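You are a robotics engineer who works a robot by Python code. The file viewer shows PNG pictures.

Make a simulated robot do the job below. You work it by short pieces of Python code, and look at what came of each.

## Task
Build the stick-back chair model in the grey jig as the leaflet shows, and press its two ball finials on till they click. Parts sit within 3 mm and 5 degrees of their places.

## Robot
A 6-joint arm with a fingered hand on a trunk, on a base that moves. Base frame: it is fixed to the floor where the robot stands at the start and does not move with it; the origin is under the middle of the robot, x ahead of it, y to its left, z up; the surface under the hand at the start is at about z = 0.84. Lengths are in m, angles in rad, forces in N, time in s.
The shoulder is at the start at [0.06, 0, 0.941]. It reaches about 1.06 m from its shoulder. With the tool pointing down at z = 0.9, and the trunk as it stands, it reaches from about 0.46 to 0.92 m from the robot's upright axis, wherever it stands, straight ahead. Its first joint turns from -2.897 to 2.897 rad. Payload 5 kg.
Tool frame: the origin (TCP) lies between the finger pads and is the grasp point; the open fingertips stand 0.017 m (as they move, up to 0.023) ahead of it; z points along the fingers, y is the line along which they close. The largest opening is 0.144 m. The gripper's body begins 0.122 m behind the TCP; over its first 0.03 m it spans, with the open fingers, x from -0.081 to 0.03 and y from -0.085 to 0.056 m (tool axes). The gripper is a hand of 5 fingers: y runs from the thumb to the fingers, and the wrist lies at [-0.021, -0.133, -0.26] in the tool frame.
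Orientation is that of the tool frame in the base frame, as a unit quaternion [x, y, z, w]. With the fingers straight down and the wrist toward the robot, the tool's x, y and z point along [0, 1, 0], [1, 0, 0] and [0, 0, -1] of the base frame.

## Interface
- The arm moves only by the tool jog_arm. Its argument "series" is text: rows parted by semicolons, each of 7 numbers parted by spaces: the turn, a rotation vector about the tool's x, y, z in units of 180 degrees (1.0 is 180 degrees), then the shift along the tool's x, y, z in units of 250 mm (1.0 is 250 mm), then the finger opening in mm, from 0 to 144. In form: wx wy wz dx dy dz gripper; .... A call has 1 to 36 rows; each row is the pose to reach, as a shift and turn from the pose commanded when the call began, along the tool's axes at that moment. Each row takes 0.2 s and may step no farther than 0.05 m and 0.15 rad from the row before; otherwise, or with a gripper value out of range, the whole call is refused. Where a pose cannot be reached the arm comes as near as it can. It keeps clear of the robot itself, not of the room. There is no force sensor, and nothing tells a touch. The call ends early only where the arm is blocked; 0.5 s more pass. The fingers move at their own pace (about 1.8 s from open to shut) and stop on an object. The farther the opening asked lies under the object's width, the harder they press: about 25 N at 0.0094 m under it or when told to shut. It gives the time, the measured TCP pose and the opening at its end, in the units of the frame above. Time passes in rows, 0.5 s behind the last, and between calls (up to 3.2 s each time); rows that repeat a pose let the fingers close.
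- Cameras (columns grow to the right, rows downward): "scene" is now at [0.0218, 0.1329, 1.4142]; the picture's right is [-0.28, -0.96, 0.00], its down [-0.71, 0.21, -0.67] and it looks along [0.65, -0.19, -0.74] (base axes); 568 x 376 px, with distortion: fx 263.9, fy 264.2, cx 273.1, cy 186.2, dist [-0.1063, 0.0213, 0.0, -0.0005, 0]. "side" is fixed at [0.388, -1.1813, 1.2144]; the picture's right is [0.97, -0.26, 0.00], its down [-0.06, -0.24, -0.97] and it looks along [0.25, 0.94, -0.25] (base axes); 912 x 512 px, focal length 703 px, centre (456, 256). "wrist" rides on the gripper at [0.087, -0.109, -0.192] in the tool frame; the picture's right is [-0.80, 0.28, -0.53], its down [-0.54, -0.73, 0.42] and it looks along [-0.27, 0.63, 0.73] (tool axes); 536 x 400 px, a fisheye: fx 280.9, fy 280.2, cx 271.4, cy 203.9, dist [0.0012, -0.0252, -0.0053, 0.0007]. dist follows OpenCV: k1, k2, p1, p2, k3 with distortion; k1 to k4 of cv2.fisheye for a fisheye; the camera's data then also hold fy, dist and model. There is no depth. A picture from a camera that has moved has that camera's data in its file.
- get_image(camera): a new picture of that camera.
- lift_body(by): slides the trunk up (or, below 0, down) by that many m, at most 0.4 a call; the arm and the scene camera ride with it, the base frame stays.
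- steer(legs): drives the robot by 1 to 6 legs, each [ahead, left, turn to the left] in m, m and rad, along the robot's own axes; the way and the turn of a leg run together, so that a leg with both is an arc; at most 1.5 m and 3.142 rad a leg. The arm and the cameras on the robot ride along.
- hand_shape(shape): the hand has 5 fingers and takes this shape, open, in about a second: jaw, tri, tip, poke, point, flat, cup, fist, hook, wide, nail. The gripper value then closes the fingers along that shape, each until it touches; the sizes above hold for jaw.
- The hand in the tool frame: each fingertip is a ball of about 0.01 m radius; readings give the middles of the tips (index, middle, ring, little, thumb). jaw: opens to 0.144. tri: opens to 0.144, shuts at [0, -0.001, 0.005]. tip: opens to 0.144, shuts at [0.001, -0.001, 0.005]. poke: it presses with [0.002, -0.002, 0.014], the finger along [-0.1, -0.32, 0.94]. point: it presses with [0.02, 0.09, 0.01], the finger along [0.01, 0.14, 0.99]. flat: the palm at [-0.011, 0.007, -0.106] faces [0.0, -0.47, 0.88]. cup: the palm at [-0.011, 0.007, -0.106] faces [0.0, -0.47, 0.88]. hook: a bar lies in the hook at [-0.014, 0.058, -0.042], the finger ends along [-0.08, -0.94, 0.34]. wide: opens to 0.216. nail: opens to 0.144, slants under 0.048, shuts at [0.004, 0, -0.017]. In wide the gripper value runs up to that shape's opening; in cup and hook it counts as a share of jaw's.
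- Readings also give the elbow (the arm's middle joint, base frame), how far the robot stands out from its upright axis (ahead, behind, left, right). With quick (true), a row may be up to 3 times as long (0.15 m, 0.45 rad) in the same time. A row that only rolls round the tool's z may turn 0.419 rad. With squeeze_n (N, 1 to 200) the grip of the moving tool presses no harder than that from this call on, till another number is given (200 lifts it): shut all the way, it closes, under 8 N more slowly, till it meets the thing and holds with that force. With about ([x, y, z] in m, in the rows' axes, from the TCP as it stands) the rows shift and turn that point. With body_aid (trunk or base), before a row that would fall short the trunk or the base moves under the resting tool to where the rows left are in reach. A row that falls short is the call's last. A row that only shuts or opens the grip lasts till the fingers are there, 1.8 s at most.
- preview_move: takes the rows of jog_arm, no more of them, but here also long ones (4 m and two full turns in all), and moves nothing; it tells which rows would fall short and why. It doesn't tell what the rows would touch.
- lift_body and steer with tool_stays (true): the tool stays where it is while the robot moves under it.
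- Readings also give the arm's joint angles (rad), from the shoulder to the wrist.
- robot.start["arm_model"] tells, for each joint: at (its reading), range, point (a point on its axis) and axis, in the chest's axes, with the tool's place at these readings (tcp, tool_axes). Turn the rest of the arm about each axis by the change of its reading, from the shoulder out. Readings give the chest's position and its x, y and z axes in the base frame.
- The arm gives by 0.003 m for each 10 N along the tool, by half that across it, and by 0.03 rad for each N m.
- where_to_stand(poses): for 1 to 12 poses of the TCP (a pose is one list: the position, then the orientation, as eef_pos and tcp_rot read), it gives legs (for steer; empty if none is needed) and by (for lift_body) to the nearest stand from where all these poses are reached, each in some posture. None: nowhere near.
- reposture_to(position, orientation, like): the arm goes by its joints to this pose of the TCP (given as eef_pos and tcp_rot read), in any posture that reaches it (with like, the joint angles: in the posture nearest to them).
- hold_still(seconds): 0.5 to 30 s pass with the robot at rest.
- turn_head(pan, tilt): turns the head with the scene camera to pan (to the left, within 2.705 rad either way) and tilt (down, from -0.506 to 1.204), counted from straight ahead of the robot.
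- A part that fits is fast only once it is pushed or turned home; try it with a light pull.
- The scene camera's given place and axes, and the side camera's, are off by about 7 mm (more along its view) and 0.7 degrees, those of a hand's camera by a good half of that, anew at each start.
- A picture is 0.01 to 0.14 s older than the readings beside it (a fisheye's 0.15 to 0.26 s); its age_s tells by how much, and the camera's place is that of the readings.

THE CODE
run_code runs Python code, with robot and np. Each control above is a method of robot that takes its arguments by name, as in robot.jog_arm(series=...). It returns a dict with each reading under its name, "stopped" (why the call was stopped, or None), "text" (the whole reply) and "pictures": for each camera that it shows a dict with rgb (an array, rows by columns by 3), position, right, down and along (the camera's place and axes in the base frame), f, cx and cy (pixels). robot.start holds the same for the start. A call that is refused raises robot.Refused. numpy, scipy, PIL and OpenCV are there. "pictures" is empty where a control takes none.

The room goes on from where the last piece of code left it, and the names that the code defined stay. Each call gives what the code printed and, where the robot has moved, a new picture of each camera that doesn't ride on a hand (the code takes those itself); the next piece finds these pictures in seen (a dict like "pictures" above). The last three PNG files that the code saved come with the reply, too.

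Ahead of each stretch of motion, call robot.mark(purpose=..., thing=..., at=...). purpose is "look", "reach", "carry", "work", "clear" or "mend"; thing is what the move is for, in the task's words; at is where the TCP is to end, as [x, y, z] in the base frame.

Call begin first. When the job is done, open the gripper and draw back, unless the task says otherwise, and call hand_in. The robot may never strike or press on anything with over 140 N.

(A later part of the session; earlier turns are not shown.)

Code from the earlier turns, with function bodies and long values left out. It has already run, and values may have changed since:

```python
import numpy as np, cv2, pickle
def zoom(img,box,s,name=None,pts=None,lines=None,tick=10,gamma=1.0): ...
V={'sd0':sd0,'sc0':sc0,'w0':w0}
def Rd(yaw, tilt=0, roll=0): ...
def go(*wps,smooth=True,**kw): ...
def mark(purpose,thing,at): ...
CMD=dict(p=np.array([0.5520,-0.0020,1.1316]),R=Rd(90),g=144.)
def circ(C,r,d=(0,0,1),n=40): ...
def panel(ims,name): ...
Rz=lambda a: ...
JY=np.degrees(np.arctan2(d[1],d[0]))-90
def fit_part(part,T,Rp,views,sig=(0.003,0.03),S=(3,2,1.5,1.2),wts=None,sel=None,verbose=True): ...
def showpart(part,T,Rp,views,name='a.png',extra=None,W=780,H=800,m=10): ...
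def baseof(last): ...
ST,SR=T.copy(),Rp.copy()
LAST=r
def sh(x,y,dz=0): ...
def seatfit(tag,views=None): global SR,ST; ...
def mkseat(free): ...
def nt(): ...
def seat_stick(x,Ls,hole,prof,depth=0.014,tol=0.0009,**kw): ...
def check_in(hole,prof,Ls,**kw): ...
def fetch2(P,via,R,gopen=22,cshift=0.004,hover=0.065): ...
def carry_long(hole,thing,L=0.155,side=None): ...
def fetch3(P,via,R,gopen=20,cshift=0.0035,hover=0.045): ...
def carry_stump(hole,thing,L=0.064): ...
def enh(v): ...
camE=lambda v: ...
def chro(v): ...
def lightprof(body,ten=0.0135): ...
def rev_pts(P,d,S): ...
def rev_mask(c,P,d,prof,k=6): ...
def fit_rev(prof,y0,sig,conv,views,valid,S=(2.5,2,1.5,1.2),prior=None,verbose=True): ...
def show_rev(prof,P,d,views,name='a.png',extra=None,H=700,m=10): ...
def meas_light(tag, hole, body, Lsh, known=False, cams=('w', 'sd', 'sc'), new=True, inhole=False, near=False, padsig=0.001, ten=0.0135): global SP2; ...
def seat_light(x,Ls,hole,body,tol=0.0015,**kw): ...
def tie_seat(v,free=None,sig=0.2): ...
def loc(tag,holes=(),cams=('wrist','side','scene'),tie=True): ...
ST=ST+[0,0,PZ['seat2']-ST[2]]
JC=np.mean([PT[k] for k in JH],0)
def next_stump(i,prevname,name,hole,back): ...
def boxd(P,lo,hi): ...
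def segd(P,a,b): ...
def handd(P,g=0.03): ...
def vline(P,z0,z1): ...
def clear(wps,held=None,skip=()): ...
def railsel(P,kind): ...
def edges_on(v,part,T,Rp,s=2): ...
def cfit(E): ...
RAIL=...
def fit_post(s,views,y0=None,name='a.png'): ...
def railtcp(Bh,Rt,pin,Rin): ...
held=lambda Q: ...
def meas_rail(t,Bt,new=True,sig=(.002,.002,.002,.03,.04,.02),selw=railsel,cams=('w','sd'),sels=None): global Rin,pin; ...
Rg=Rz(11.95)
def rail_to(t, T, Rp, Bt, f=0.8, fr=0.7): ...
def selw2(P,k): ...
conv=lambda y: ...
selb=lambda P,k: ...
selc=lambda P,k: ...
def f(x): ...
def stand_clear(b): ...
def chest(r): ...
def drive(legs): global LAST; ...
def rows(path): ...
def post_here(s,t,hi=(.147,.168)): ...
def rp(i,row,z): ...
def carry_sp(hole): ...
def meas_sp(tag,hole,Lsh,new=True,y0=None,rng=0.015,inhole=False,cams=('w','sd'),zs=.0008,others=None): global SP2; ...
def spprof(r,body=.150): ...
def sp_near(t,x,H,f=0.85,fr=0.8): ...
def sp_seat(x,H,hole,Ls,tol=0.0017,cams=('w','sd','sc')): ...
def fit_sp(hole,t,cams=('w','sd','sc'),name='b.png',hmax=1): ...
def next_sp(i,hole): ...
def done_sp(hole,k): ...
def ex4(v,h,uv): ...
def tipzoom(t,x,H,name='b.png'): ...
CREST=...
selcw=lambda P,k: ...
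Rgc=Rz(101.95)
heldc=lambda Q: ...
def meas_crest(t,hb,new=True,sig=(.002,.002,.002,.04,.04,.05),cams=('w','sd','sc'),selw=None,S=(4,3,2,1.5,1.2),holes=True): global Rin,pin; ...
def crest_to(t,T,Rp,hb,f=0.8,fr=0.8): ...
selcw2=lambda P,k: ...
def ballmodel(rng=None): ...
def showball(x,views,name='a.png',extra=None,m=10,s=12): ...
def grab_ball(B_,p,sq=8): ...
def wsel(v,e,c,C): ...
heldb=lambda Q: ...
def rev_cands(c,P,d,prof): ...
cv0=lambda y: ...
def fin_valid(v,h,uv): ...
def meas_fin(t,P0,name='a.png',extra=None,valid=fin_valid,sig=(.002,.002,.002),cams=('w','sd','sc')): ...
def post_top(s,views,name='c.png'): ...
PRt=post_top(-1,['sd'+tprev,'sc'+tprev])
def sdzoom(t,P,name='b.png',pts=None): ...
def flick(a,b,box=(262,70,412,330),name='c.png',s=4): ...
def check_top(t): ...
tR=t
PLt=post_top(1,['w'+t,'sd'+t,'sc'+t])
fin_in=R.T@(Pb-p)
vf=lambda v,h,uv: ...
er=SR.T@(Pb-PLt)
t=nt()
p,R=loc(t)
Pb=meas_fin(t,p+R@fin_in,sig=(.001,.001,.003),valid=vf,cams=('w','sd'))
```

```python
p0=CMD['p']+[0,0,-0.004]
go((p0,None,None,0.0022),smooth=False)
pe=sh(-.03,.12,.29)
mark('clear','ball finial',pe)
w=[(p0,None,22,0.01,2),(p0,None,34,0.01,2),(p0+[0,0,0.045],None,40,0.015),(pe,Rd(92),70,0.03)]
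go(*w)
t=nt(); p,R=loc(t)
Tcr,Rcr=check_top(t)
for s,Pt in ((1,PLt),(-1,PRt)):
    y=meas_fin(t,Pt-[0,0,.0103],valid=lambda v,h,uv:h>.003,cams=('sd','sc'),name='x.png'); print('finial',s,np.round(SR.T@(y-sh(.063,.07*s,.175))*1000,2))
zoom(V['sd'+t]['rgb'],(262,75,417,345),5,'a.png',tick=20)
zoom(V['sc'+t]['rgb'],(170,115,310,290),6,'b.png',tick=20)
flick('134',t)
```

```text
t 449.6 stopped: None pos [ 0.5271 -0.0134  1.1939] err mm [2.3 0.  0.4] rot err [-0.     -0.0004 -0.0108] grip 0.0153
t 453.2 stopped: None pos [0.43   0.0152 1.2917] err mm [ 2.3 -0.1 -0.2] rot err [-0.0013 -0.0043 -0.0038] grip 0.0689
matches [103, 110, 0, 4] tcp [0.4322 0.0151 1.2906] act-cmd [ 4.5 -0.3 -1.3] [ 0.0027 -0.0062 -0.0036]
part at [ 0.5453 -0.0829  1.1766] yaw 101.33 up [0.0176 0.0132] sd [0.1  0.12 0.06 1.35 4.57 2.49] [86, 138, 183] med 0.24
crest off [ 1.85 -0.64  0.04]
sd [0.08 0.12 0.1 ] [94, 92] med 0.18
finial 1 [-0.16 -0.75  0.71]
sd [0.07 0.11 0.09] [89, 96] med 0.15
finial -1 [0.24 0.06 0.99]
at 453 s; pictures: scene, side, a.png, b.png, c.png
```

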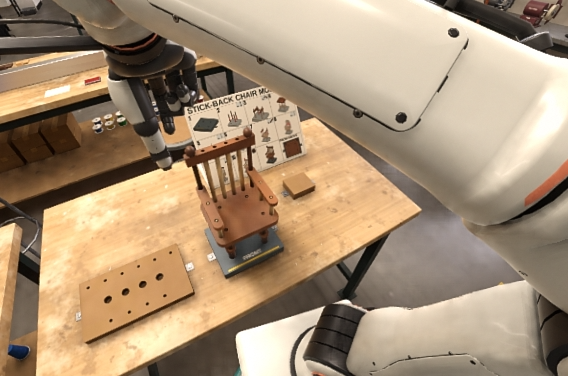

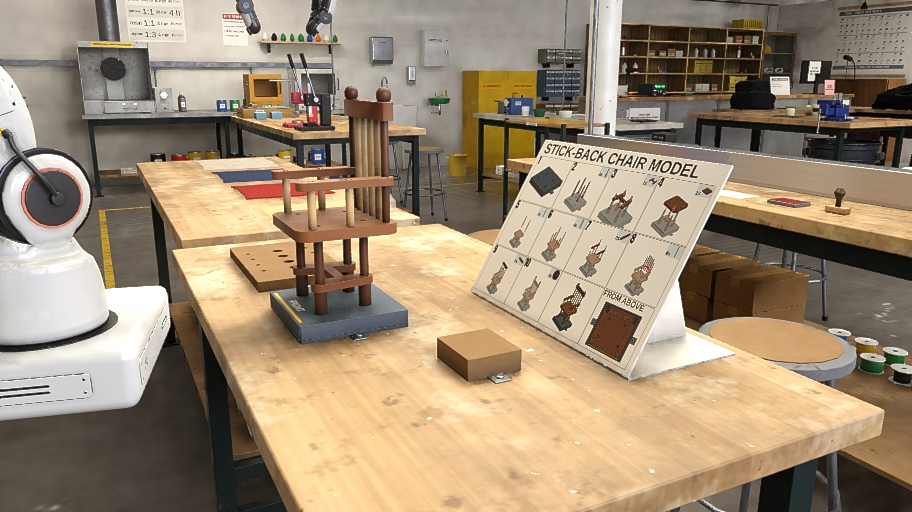

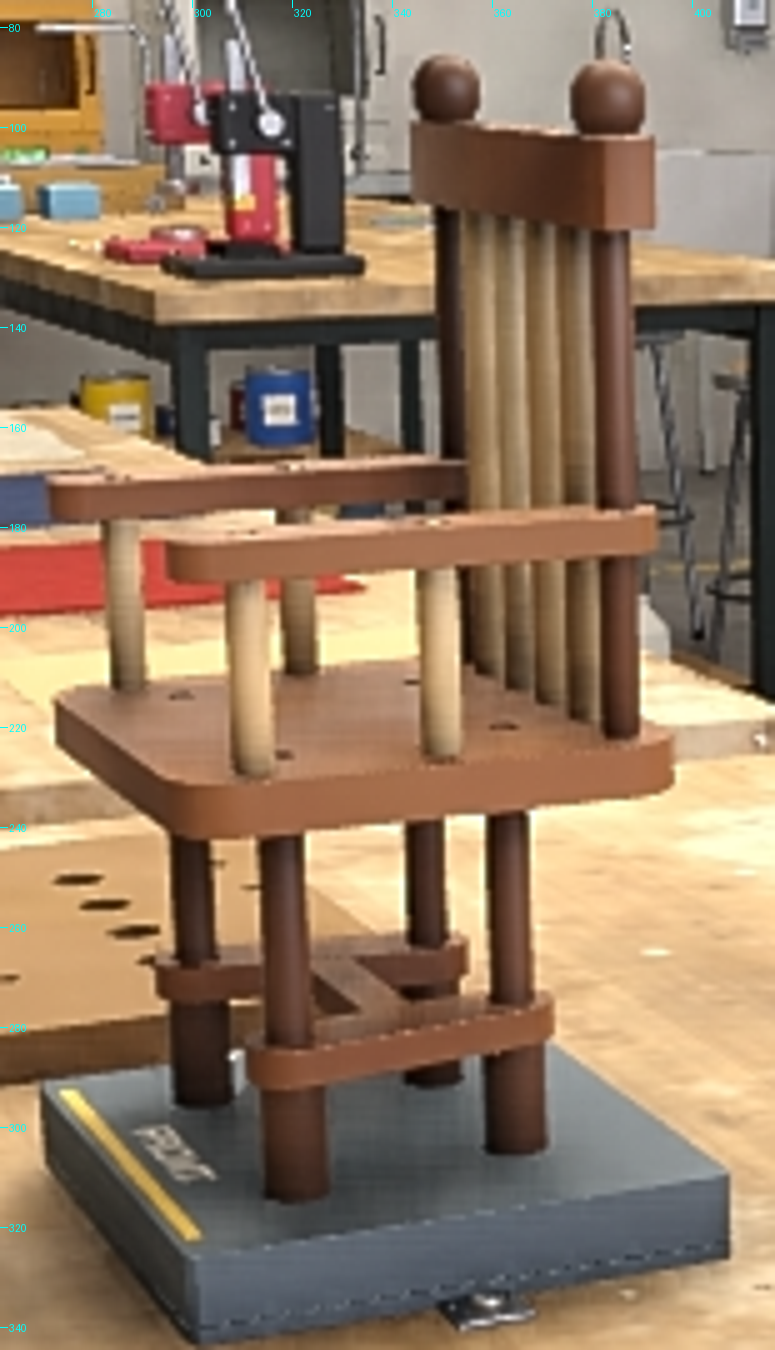

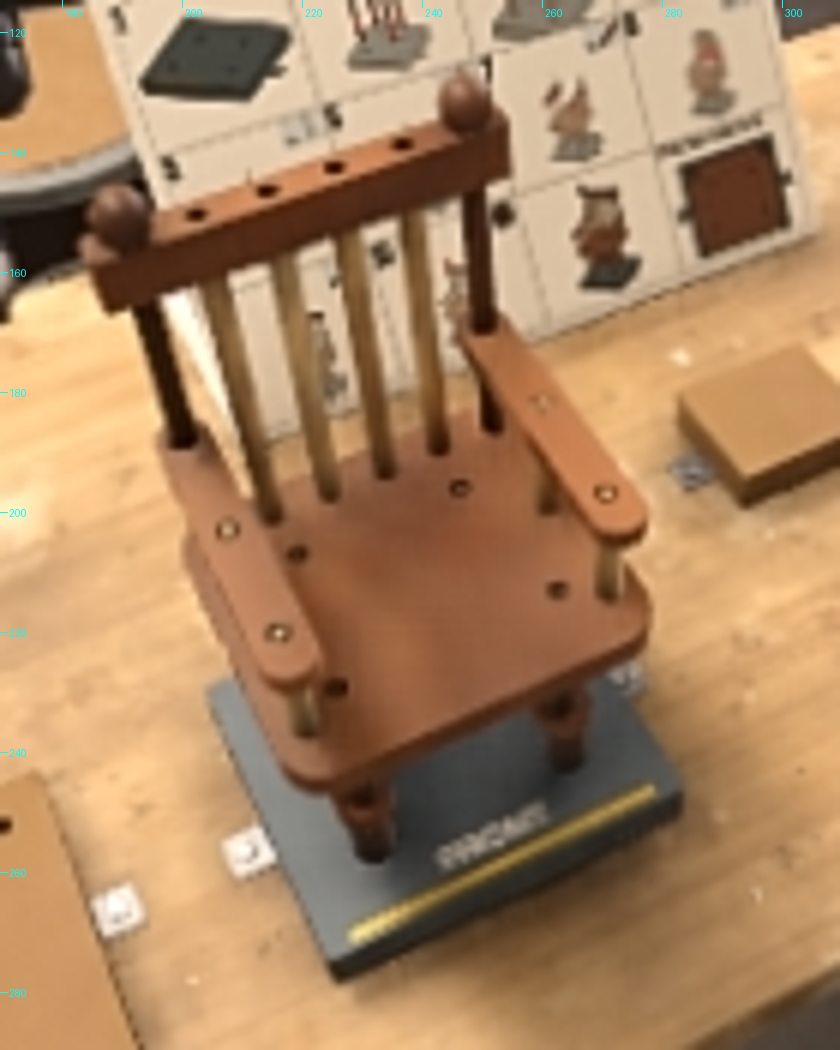

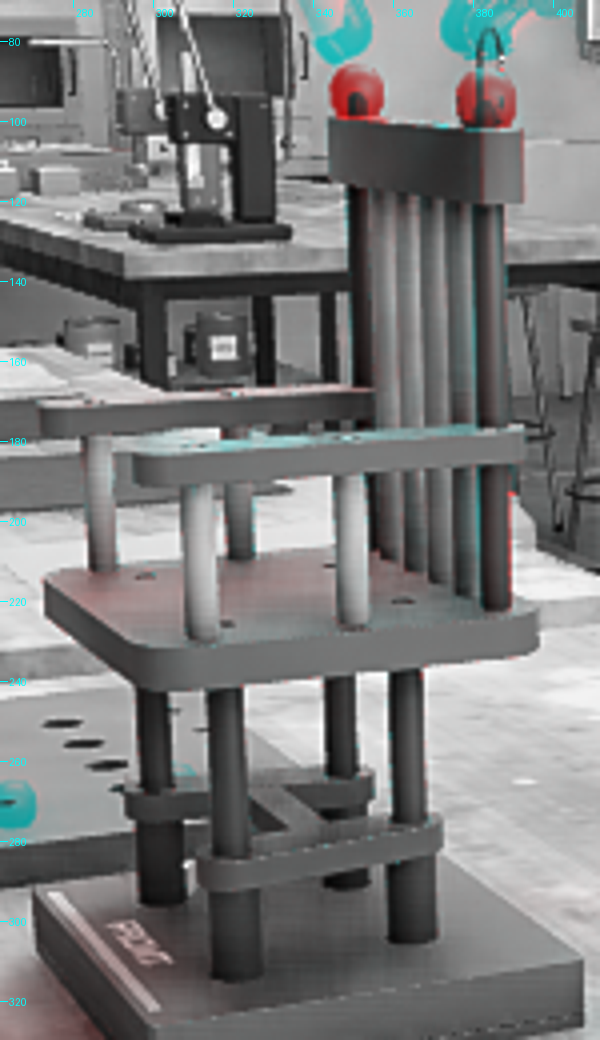

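```python
vs=['sd'+t,'sc'+t]
Tc_,Rc_=fit_part(CREST,sh(.063,0,.175),Rgc,vs,sig=(.002,.002,.002,.02,.02,.02),sel={'sd'+t:lambda P,k:k>0,'sc'+t:lambda P,k:(k>1)|(np.abs(P[:,0])<.055)}); print('crest',np.round(SR.T@(Tc_-sh(.063,0,.175))*1000,2))
Ts_,Rs_=fit_part(mkseat([]),ST,SR,vs,sig=(.002,.002,.002,.02,.02,.02)); print('seat vs jig',np.round(Rz(JY).T@(Ts_-np.r_[JC[:2],1.0016])*1000,2))
for s in (1,-1):
    T_,R_=fit_part(RAIL,sh(.007,.07*s,.067),Rg,vs,sig=(.002,.002,.002,.02,.02,.02),sel={'sd'+t:lambda P,k:(k>0)&((P[:,0]<.035)|(s<0)),'sc'+t:lambda P,k:(k>0)&(P[:,0]<.045)}); print('rail',s,np.round(SR.T@(T_-sh(.007,.07*s,.067))*1000,2))
print(LAST['text'])
```

```text
part at [ 0.5451 -0.0827  1.1767] yaw 101.33 up [0.0324 0.0156] sd [0.14 0.16 0.06 1.51 5.48 3.24] [134, 184] med 0.24
crest [ 1.71 -0.42  0.1 ]
part at [ 0.4818 -0.095   1.0012] yaw 11.88 up [0.0026 0.0042] sd [0.09 0.1  0.06 0.83 0.91 1.52] [225, 241] med 0.19
seat vs jig [ 0.84  0.54 -0.39]
part at [ 0.4741 -0.0256  1.0677] yaw 12.43 up [-0.0268  0.1139] sd [0.29 0.12 0.08 5.54 2.32 2.75] [79, 91] med 0.25
rail 1 [ 0.26 -0.06 -1.07]
part at [ 0.5029 -0.1618  1.0694] yaw 12.48 up [-0.0065  0.0094] sd [0.27 0.11 0.06 5.08 1.83 2.45] [108, 124] med 0.17
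rail -1 [0.22 0.69 0.85]
time: 453.2
eef_pos: [0.43, 0.0152, 1.2917]
tcp_rot: [0.696, 0.718, 0.001, 0.002]
grip_width: 0.0689
shape: tri
fingertips: [[0.0116, 0.0458, 0.0042], [-0.012, 0.0447, 0.0042], [-0.035, -0.011, -0.0792], [-0.0522, -0.0107, -0.0886], [0.0, -0.0449, 0.0039]]
joint angles: [-0.778, -0.435, 0.0, 1.742, -0.902, 1.6, 0.246]
elbow: [0.0189, -0.2782, 1.4057]
joints allow a turn about the tool's z of: [1.222, -2.269]
trunk travel left (down, up): [-0.48, 0.11]
robot x, y, heading: [0.0424, -0.1969, -0.016]
stands out: [0.482, 0.319, 0.319, 0.319]
chest position: [0.0384, -0.1972, 1.0704]
chest axes: [[0.9998, -0.0189, 0.0], [0.0189, 0.9998, -0.0007], [0.0, 0.0007, 1.0]]
head pan, tilt: [-0.281, 0.834]
at 453 s; pictures: none, as the robot has not moved
```

```python
panel([zoom(V['sd'+k]['rgb'],(266,160,336,185),10,tick=10) for k in ('88',t)],'a.png')
for k in ('134',t):
    vs=['w'+k,'sd'+k]
    T_,R_=fit_part(RAIL,sh(.007,.07,.067),Rg,vs,sig=(.002,.002,.002,.05,.05,.02),sel={'sd'+k:lambda P,kk:(kk>0)&(P[:,0]<.03),'w'+k:lambda P,kk:(P[:,0]<.04)}); print(k,np.round(SR.T@(T_-sh(.007,.07,.067))*1000,2))
showpart(RAIL,T_,R_,vs,'b.png')
A=np.asarray(V['sd88']['rgb'],float)[160:182,268:345].mean(2); B_=np.asarray(V['sd'+t]['rgb'],float)[160:182,268:345].mean(2)
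print('front end, column profiles'); print(np.round(A[:,10])); print(np.round(B_[:,10]))
```

```text
part at [ 0.4731 -0.025   1.0673] yaw 11.66 up [-0.0303  0.1489] sd [ 0.11  0.06  0.14 10.11  3.14  1.46] [119, 44] med 0.18
134 [-0.59  0.7  -1.51]
part at [ 0.4734 -0.0262  1.0677] yaw 11.92 up [-0.0238  0.1017] sd [0.13 0.09 0.09 5.44 2.52 2.12] [146, 76] med 0.23
153 [-0.53 -0.48 -1.1 ]
front end, column profiles
[194. 185. 172. 178. 179. 215. 193. 188. 181. 104. 199. 182.  92.  94.  96.  97.  96.  98.  96. 102. 189. 179.]
[193. 186. 171. 177. 178. 216. 193. 191. 183. 105. 205. 185.  88.  90.  94.  93.  94.  94.  93. 100. 188. 179.]
at 453 s; pictures: a.png, b.png
```

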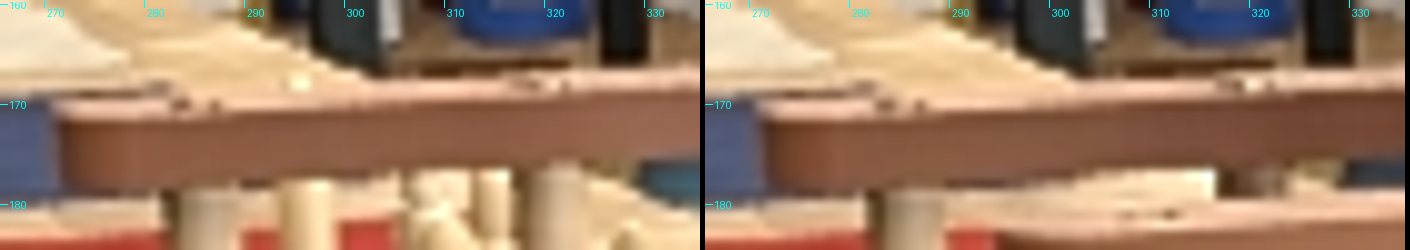

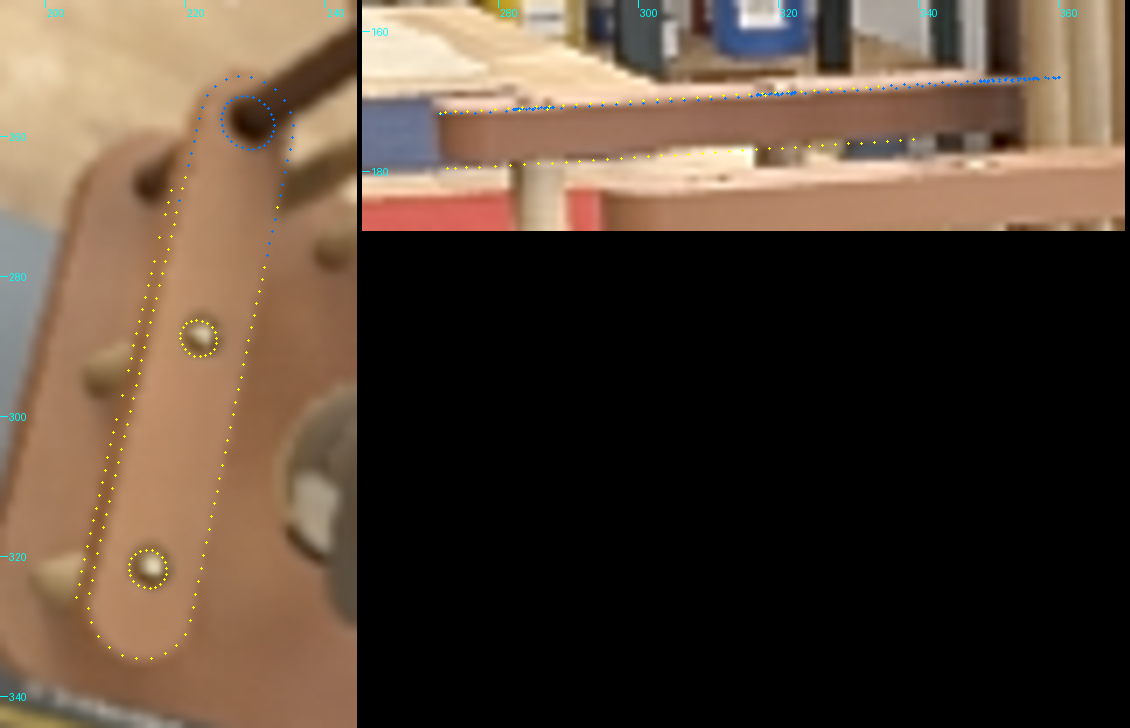

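Request:
hand_in()

```text
Handed in.
```

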